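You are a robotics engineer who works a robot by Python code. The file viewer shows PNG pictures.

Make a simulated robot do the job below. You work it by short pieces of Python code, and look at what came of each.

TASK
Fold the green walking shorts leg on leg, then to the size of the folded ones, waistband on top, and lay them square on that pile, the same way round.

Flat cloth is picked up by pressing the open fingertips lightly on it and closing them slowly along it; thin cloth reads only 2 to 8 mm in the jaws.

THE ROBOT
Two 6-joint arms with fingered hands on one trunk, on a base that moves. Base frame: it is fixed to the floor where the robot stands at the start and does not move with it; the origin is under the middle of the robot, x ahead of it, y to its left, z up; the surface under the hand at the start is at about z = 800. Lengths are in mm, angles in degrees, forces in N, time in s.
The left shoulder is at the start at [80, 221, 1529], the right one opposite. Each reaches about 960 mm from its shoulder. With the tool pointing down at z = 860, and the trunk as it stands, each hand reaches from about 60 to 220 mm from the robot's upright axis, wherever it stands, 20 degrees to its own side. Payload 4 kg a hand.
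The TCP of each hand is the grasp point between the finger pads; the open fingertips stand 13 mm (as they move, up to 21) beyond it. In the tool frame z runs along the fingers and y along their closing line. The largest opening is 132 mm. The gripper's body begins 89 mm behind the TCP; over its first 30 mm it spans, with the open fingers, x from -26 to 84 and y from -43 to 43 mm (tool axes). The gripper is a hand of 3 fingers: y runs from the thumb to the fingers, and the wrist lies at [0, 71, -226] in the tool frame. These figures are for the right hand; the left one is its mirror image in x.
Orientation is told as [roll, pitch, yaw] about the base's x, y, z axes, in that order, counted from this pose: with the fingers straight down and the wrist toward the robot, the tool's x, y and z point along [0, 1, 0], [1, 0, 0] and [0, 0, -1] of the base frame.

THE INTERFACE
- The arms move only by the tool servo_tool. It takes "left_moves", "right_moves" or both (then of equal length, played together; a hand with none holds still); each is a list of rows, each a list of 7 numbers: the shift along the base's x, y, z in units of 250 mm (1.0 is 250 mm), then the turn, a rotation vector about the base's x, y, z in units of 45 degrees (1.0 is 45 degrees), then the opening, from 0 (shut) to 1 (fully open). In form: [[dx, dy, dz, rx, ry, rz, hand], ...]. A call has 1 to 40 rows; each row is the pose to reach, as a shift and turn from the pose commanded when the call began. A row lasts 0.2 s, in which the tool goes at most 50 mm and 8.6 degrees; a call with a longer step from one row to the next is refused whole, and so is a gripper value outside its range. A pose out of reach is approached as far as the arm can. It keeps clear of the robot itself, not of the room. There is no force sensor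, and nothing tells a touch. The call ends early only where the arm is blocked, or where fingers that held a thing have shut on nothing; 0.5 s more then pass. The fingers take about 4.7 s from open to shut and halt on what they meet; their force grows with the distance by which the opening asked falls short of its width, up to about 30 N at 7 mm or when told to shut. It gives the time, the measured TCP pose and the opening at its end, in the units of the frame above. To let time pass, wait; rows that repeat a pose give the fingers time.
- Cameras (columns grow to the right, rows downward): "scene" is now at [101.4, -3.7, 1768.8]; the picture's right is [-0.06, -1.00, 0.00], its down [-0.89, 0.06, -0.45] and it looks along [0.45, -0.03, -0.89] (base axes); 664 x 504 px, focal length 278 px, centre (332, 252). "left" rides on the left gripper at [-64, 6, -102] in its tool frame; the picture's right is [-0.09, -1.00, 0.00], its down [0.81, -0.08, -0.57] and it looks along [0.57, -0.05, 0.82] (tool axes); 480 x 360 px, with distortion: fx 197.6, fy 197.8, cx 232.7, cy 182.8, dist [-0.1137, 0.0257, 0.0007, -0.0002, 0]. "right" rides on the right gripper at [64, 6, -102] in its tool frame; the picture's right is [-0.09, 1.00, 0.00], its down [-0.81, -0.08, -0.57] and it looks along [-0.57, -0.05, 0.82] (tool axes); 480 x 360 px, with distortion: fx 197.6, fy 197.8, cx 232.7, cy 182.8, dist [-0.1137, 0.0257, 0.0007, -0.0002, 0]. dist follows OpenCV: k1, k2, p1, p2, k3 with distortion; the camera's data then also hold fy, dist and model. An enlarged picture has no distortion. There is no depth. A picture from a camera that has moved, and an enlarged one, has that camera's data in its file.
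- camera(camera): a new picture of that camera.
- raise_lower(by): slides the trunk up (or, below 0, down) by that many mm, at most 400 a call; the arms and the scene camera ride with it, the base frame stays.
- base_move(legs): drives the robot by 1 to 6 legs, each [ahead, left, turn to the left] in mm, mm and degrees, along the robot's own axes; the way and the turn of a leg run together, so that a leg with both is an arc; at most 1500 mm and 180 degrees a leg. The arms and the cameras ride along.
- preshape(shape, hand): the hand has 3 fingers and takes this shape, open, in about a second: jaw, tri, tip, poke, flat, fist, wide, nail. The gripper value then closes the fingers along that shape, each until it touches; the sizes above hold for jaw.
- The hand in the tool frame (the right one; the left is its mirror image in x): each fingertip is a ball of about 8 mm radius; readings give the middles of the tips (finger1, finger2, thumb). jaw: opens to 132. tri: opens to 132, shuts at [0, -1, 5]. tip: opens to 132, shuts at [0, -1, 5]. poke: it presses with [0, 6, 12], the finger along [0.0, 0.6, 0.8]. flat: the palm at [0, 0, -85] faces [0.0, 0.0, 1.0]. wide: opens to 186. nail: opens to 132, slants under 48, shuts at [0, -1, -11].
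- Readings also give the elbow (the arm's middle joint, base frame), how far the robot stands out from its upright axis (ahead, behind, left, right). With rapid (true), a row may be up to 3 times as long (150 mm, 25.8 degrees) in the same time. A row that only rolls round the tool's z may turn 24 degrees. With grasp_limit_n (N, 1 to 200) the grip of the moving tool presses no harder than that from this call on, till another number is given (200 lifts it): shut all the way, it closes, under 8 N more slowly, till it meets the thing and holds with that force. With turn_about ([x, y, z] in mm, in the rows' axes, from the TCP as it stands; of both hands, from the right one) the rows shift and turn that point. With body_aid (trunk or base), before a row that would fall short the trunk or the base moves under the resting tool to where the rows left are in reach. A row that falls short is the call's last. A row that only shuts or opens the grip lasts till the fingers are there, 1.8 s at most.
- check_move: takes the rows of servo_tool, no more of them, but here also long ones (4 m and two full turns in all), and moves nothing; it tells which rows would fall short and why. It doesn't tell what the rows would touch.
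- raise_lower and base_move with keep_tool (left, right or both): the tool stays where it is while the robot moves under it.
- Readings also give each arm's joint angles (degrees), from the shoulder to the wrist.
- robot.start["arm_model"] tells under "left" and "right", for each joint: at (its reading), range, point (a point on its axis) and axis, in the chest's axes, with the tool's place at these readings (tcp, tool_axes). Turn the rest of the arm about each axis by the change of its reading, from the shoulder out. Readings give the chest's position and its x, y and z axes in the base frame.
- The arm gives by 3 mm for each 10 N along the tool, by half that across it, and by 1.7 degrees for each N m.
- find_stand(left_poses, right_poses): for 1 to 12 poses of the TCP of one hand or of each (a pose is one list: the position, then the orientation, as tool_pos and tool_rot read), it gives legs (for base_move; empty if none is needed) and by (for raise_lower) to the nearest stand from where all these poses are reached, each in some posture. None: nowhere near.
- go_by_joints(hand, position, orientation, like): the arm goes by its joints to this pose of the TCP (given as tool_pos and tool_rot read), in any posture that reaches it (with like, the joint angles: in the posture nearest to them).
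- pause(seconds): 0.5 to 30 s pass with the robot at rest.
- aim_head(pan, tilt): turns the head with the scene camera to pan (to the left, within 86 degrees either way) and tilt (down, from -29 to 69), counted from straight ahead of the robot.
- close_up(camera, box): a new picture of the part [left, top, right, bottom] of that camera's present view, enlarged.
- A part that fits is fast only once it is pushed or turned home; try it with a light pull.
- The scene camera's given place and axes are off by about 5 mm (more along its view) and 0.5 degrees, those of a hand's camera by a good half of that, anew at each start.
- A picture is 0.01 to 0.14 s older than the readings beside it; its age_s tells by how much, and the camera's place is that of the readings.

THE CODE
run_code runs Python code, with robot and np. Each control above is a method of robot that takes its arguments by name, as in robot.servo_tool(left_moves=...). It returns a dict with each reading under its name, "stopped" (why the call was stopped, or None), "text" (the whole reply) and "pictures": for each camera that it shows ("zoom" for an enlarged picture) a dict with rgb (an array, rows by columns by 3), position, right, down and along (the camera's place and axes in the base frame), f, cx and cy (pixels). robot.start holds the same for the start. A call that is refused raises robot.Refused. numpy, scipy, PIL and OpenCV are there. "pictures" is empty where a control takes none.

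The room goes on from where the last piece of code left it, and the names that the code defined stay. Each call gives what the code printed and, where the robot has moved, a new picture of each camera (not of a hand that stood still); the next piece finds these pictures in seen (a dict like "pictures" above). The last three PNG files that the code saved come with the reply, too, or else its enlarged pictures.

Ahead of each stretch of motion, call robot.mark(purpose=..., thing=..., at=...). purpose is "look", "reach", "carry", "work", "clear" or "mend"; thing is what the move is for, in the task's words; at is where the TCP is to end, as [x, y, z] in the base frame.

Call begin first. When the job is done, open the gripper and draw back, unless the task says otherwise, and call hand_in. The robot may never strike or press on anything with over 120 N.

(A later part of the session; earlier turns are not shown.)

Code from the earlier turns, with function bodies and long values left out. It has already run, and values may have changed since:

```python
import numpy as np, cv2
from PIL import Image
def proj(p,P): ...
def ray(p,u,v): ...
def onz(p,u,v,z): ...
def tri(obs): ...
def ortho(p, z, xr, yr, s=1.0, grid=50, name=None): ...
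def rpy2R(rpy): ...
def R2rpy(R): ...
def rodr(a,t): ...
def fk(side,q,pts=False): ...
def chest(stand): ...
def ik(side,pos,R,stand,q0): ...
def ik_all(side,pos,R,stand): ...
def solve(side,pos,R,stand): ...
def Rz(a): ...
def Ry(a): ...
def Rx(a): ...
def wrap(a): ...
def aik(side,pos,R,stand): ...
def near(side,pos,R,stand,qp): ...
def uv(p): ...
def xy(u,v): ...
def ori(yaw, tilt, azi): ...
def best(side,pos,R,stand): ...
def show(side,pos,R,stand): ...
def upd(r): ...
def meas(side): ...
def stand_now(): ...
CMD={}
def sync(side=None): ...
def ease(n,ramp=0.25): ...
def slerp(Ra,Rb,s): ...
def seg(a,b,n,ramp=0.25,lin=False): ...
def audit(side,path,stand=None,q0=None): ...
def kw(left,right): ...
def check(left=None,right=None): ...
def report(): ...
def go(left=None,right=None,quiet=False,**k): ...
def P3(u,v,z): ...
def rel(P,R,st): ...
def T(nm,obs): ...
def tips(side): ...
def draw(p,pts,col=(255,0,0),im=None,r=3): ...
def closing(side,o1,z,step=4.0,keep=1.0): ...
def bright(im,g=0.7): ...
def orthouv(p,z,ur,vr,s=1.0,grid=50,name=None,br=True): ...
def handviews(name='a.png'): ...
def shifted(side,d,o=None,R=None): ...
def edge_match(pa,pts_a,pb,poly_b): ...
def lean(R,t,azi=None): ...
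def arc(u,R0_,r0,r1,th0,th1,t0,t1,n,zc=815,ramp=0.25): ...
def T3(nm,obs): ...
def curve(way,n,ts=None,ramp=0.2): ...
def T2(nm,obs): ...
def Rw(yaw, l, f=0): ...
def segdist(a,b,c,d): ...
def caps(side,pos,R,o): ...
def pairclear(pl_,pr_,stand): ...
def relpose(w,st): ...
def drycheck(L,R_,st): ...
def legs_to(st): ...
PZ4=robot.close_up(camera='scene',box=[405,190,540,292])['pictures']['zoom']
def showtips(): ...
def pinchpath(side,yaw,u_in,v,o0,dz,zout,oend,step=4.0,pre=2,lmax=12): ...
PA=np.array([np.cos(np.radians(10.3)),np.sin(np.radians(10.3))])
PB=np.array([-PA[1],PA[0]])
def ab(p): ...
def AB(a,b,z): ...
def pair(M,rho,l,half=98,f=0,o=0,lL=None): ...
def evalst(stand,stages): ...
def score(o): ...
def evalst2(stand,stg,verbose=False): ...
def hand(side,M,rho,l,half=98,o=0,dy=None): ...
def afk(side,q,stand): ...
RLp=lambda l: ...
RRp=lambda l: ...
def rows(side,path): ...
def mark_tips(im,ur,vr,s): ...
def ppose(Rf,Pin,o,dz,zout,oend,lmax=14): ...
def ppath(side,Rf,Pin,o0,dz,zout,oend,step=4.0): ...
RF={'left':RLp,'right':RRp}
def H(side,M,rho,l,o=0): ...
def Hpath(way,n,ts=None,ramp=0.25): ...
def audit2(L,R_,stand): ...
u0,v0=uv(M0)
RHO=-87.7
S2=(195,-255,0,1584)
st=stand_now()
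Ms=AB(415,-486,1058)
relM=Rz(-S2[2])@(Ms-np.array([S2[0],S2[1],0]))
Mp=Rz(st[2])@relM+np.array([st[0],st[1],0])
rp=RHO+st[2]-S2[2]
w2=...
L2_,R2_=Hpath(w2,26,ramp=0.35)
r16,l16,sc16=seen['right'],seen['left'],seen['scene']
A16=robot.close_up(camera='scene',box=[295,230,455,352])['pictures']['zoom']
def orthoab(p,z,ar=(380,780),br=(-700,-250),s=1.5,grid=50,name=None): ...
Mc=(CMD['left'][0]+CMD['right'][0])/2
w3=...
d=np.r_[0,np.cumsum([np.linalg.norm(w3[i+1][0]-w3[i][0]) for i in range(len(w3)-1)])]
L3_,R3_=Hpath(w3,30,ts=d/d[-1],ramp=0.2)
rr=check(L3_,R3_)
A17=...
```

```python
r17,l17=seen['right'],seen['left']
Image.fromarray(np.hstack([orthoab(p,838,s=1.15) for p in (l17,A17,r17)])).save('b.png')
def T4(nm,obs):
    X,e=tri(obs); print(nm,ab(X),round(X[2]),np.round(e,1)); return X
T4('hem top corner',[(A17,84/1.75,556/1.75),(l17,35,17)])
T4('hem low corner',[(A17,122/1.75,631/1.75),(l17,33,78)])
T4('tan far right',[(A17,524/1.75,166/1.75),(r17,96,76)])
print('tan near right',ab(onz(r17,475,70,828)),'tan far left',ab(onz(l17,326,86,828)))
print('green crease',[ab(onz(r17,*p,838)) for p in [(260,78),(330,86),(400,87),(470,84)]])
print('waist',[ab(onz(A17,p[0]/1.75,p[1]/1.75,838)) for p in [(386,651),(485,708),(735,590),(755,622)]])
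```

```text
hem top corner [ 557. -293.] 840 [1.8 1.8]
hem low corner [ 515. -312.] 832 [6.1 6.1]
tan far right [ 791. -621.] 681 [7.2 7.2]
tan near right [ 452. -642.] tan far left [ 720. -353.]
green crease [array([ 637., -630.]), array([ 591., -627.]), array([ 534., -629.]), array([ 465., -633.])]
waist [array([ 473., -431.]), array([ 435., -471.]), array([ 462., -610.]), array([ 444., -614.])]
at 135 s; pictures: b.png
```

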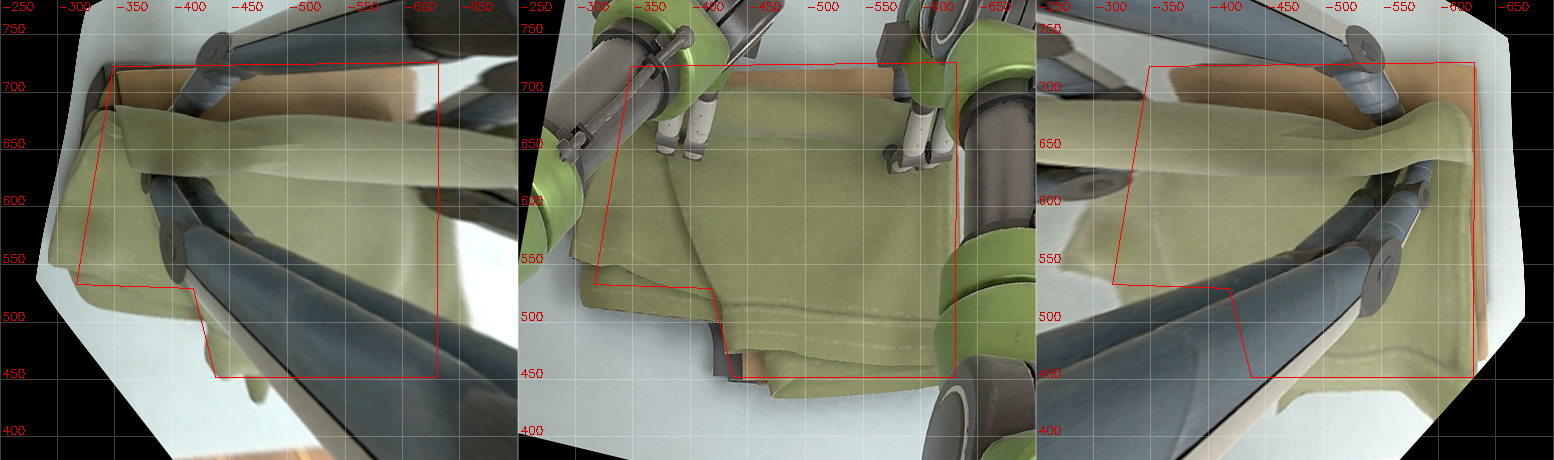

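```python
Mf=AB(667,-494,847)
L4=seg(CMD['left'],H('left',Mf,RHO,-9),4); R4=seg(CMD['right'],H('right',Mf,RHO,-9),4)
def opening(side,w,o1=88,n=15):
    p,R,_=w; out=[]; e=R[:,1]; Pin=p+4.0*R[:,2]+11.5*e   # fingers' tip centre
    for i in range(1,n+1):
        s=i/n; o=20+(o1-20)*s; l=-9+9*min(1,s*1.6); Rn=Rz(RHO)@RF[side](l); D=o+17
        pin=Pin+np.array([0,0,5*s])-np.r_[PA,0]*(7*min(1,s*3))
        out.append((pin-D/2*Rn[:,1]-4.5*Rn[:,2],Rn,o))
    return out
L5=opening('left',L4[-1]); R5=opening('right',R4[-1])
print([(ab(p+R@np.array([0,-(o+17)/2,4.5])),round((p+R@np.array([0,-(o+17)/2,4.5]))[2])) for p,R,o in R5[::2]])
rr=check(L4+L5,R4+R5)
if 'every row is in reach' in rr['text']:
    go(L4,R4)
    robot.mark(purpose='clear',thing='let go of the folded green walking shorts on the pile',at=[float(x) for x in R5[-1][0]])
    r=go(L5,R5)
    A18=robot.close_up(camera='scene',box=[295,220,455,342])['pictures']['zoom']
    Image.fromarray(bright(A18['rgb'])).resize((1162,882)).save('a.png')
```

```text
[(array([ 689., -583.]), 839), (array([ 696., -582.]), 840), (array([ 702., -581.]), 842), (array([ 711., -580.]), 844), (array([ 720., -579.]), 847), (array([ 729., -578.]), 849), (array([ 738., -577.]), 849), (array([ 747., -576.]), 850)]
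left margin 28 reach 17 maxdq 2 elbow z 1251 step 8 mm 1.0 deg end q [ -29.   25.   40.  -32.  -32. -132.]
right margin 12 reach 43 maxdq 1 elbow z 1228 step 8 mm 1.0 deg end q [ -1.  16.  54.  18. -32. 153.]
every row is in reach
left fingertips at the last pose, as now bent (base frame): [[757.0, -267.0, 850.0], [757.0, -291.0, 850.0], [777.0, -280.0, 853.0]]
right fingertips at the last pose, as now bent (base frame): [[782.0, -463.0, 850.0], [775.0, -440.0, 850.0], [798.0, -445.0, 853.0]]
left [ 734.  -274.5  850.5] [-0.2, -9.5, 177.0] err [0.8 0.5 3.5] rot err 0.6 open 14.4 [[-11.4, 12.7, 2.8], [11.5, 10.6, 2.9], [-0.3, -8.9, 0.3]]
right [ 756.  -457.5  850.1] [-0.2, -9.4, -163.1] err [0.1 1.1 3.1] rot err 0.5 open 16.2 [[12.0, 11.1, 3.3], [-11.7, 10.9, 3.5], [0.3, -8.9, 0.3]]
stand (190.7, -261.1, 0.4, 1582.9) t 136.3 stopped None
left [ 768.7 -280.   854.1] [0.1, -0.4, 176.8] err [ 1.9 -1.5 -0.2] rot err 0.4 open 91.8 [[-12.7, 54.3, 4.8], [12.1, 56.0, 5.1], [0.0, -52.7, 4.4]]
right [ 789.2 -449.7  853.5] [-0.2, -0.2, -163.2] err [ 1.4 -1.6 -0.8] rot err 0.3 open 91.8 [[12.3, 54.5, 6.2], [-11.7, 57.5, 4.9], [0.0, -52.7, 5.1]]
stand (190.8, -261.2, 0.4, 1582.8) t 139.9 stopped None
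at 140 s; pictures: scene, right, left, a.png
```

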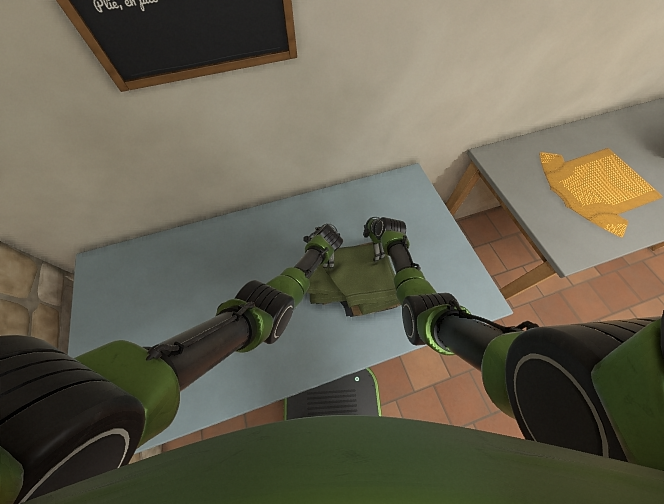

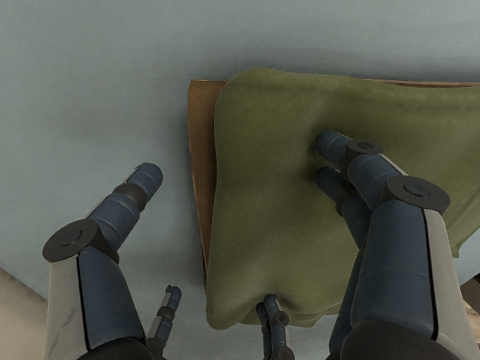

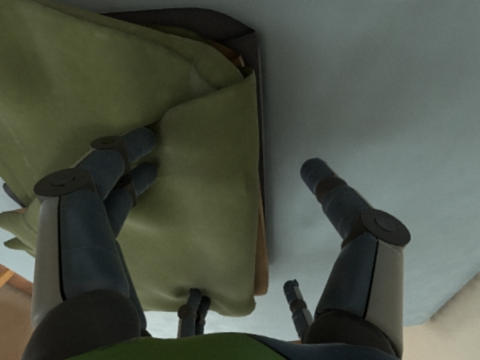

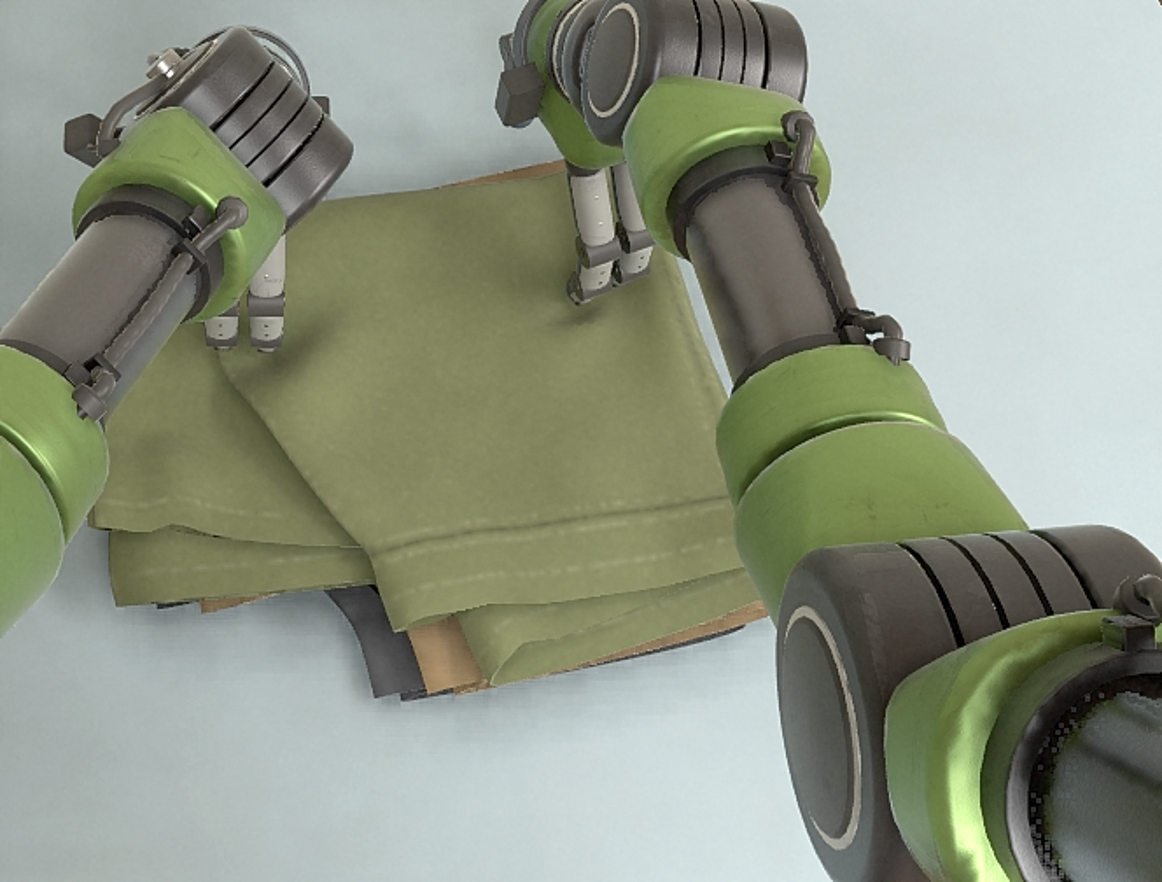

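```python
pL,RL_,_=CMD['left']; pR,RR_,_=CMD['right']
eL=(AB(590,-150,1010),Rz(22)@RL_,100); eR=(AB(590,-770,1010),Rz(0)@RR_,100)
pl=curve([(pL,RL_,88),(pL+[0,0,45],RL_,96),(AB(660,-320,965),Rz(8)@RL_,100),eL],16,[0,0.2,0.55,1]); pr=curve([(pR,RR_,88),(pR+[0,0,45],RR_,96),(AB(660,-640,965),RR_,100),eR],16,[0,0.2,0.55,1])
rr=check(pl,pr)
if 'every row is in reach' in rr['text']:
    robot.mark(purpose='clear',thing='draw back from the pile',at=[float(x) for x in eR[0]])
    r=go(pl,pr)
    A19=robot.close_up(camera='scene',box=[295,222,430,325])['pictures']['zoom']
    Image.fromarray(bright(A19['rgb'])).resize((1162,882)).save('a.png')
    orthoab(A19,840,s=1.8,name='b.png');
```

```text
left margin 19 reach 23 maxdq 9 elbow z 1206 step 35 mm 2.4 deg end q [  -6.  -17.  117.  -17.  -64. -153.]
right margin 14 reach 50 maxdq 5 elbow z 1213 step 29 mm 0.0 deg end q [ 27.   7.  93.  28. -71. 134.]
every row is in reach
left fingertips at the last pose, as now bent (base frame): [[554.0, -49.0, 1004.0], [560.0, -73.0, 1003.0], [659.0, -26.0, 1005.0]]
right fingertips at the last pose, as now bent (base frame): [[671.0, -679.0, 1003.0], [662.0, -657.0, 1004.0], [770.0, -637.0, 1005.0]]
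left [ 609.5  -43.1 1009.1] [0.0, 0.0, -161.1] err [ 2.2 -1.  -0.9] rot err 0.1 open 101.2 [[-12.7, 56.8, 5.9], [11.7, 56.7, 4.9], [-0.5, -56.5, 5.4]]
right [ 719.3 -651.5 1009.3] [-0.1, 0.1, -163.2] err [ 1.1  0.6 -0.7] rot err 0.1 open 100.4 [[11.9, 56.5, 5.6], [-11.7, 57.5, 4.9], [0.2, -57.6, 4.1]]
stand (190.8, -261.2, 0.4, 1582.8) t 144.5 stopped None
at 144 s; pictures: scene, right, left, a.png, b.png
```

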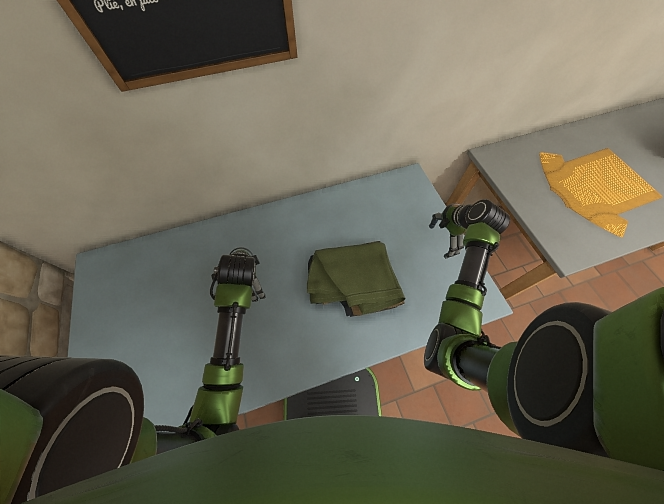

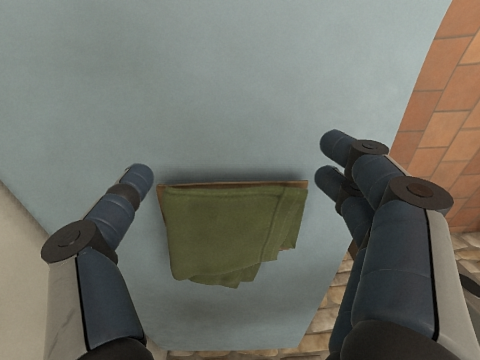

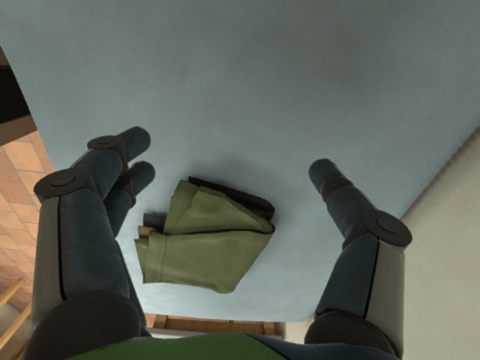

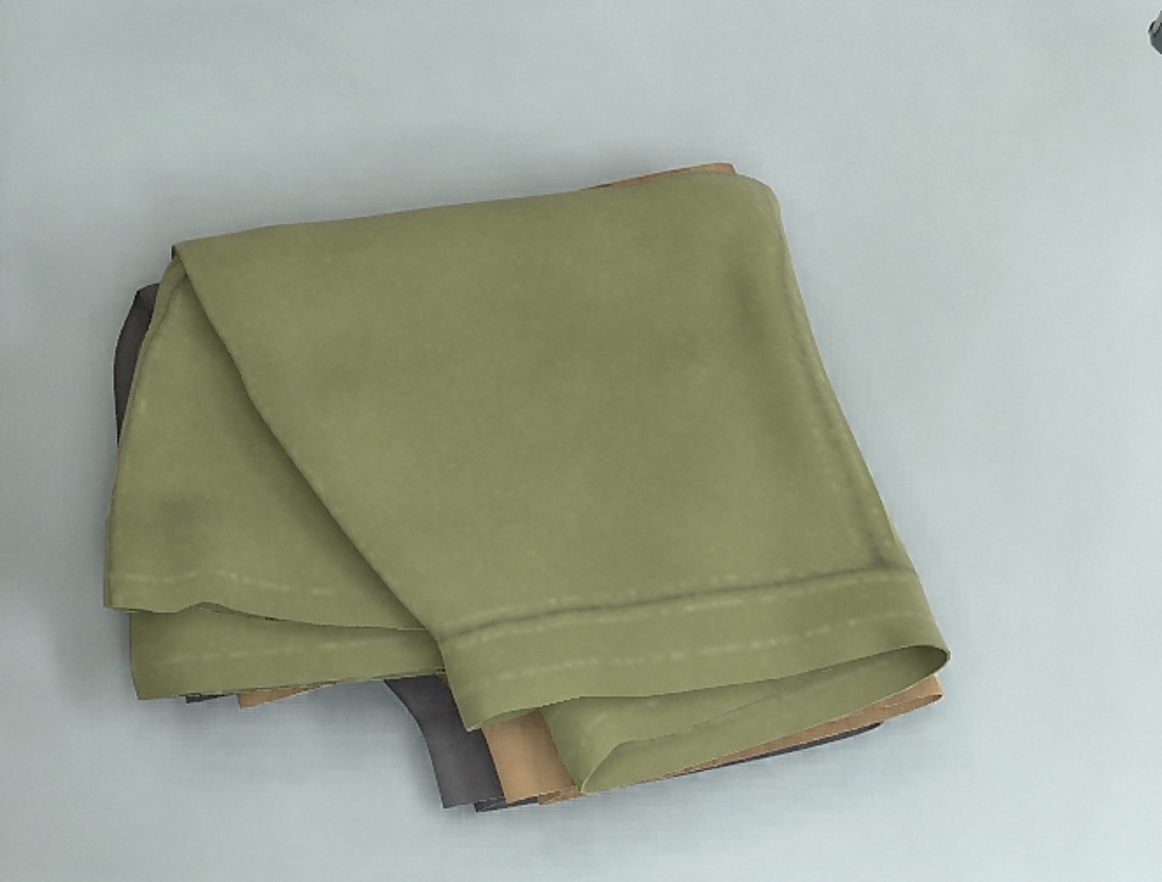

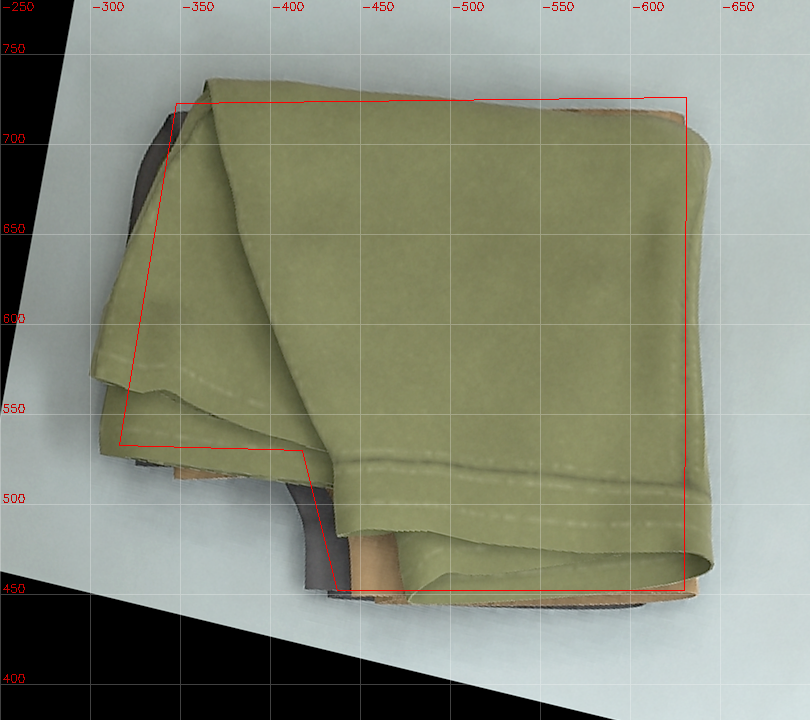

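```python
r19,l19=seen['right'],seen['left']
a=robot.close_up(camera='left',box=[120,160,300,305])['pictures']['zoom']
b=robot.close_up(camera='right',box=[140,160,330,305])['pictures']['zoom']
Image.fromarray(bright(np.hstack([a['rgb'],b['rgb']]))).resize((1600,597)).save('a.png')
k=1.75
print('tan near right',ab(onz(A19,942/k,695/k,828)),'tan far right',ab(onz(A19,730/k,163/k,826)),'tan near left',ab(onz(A19,507/k,803/k,825)))
print('earlier        ',ab(onz(PZ4,*proj(PZ4,np.array([557.4,-538.9,828.2])),828)),ab(np.array([827.5,-490.8])),ab(np.array([522.7,-349.4])))
im=orthoab(A19,850,s=1.0,grid=1000).astype(int)
m=((im[...,1]-im[...,2]>22)&(im[...,1]>=im[...,0]-3)).astype(np.uint8); m=cv2.morphologyEx(m,cv2.MORPH_OPEN,np.ones((3,3)))
cs,_=cv2.findContours(m,cv2.RETR_EXTERNAL,cv2.CHAIN_APPROX_NONE); c=max(cs,key=cv2.contourArea)
x,y,w,h=cv2.boundingRect(c); print('green a',780-y-h,780-y,'b',-250-x-w,-250-x,'size',h,w,'minrect',cv2.minAreaRect(c))
```

```text
tan near right [ 452. -641.] tan far right [ 723. -634.] tan near left [ 452. -447.]
earlier         [ 452. -630.] [ 726. -631.] [ 452. -437.]
green a 452 730 b -643 -301 size 278 342 minrect ((227.78387451171875, 192.2737579345703), (349.7041320800781, 269.1839904785156), 5.300926208496094)
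at 144 s; pictures: a.png
```

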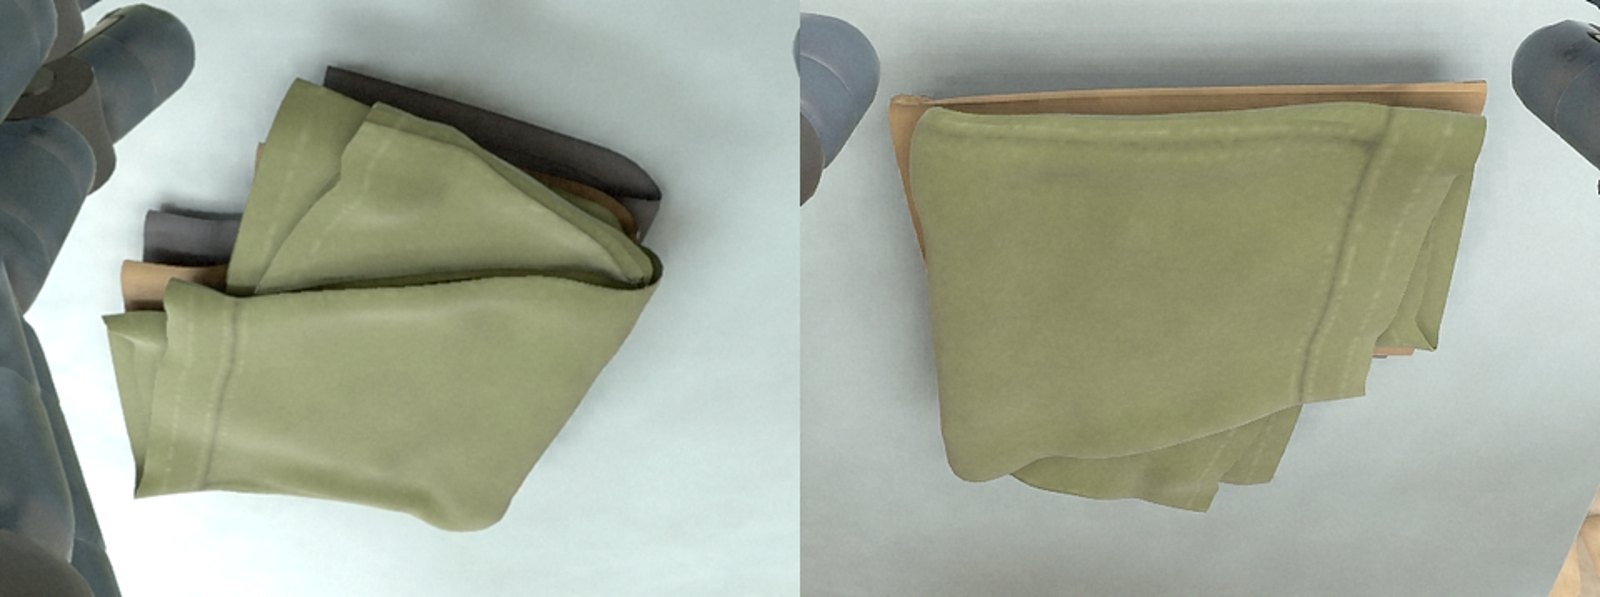

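Request:
hand_in()

```text
Handed in.
```

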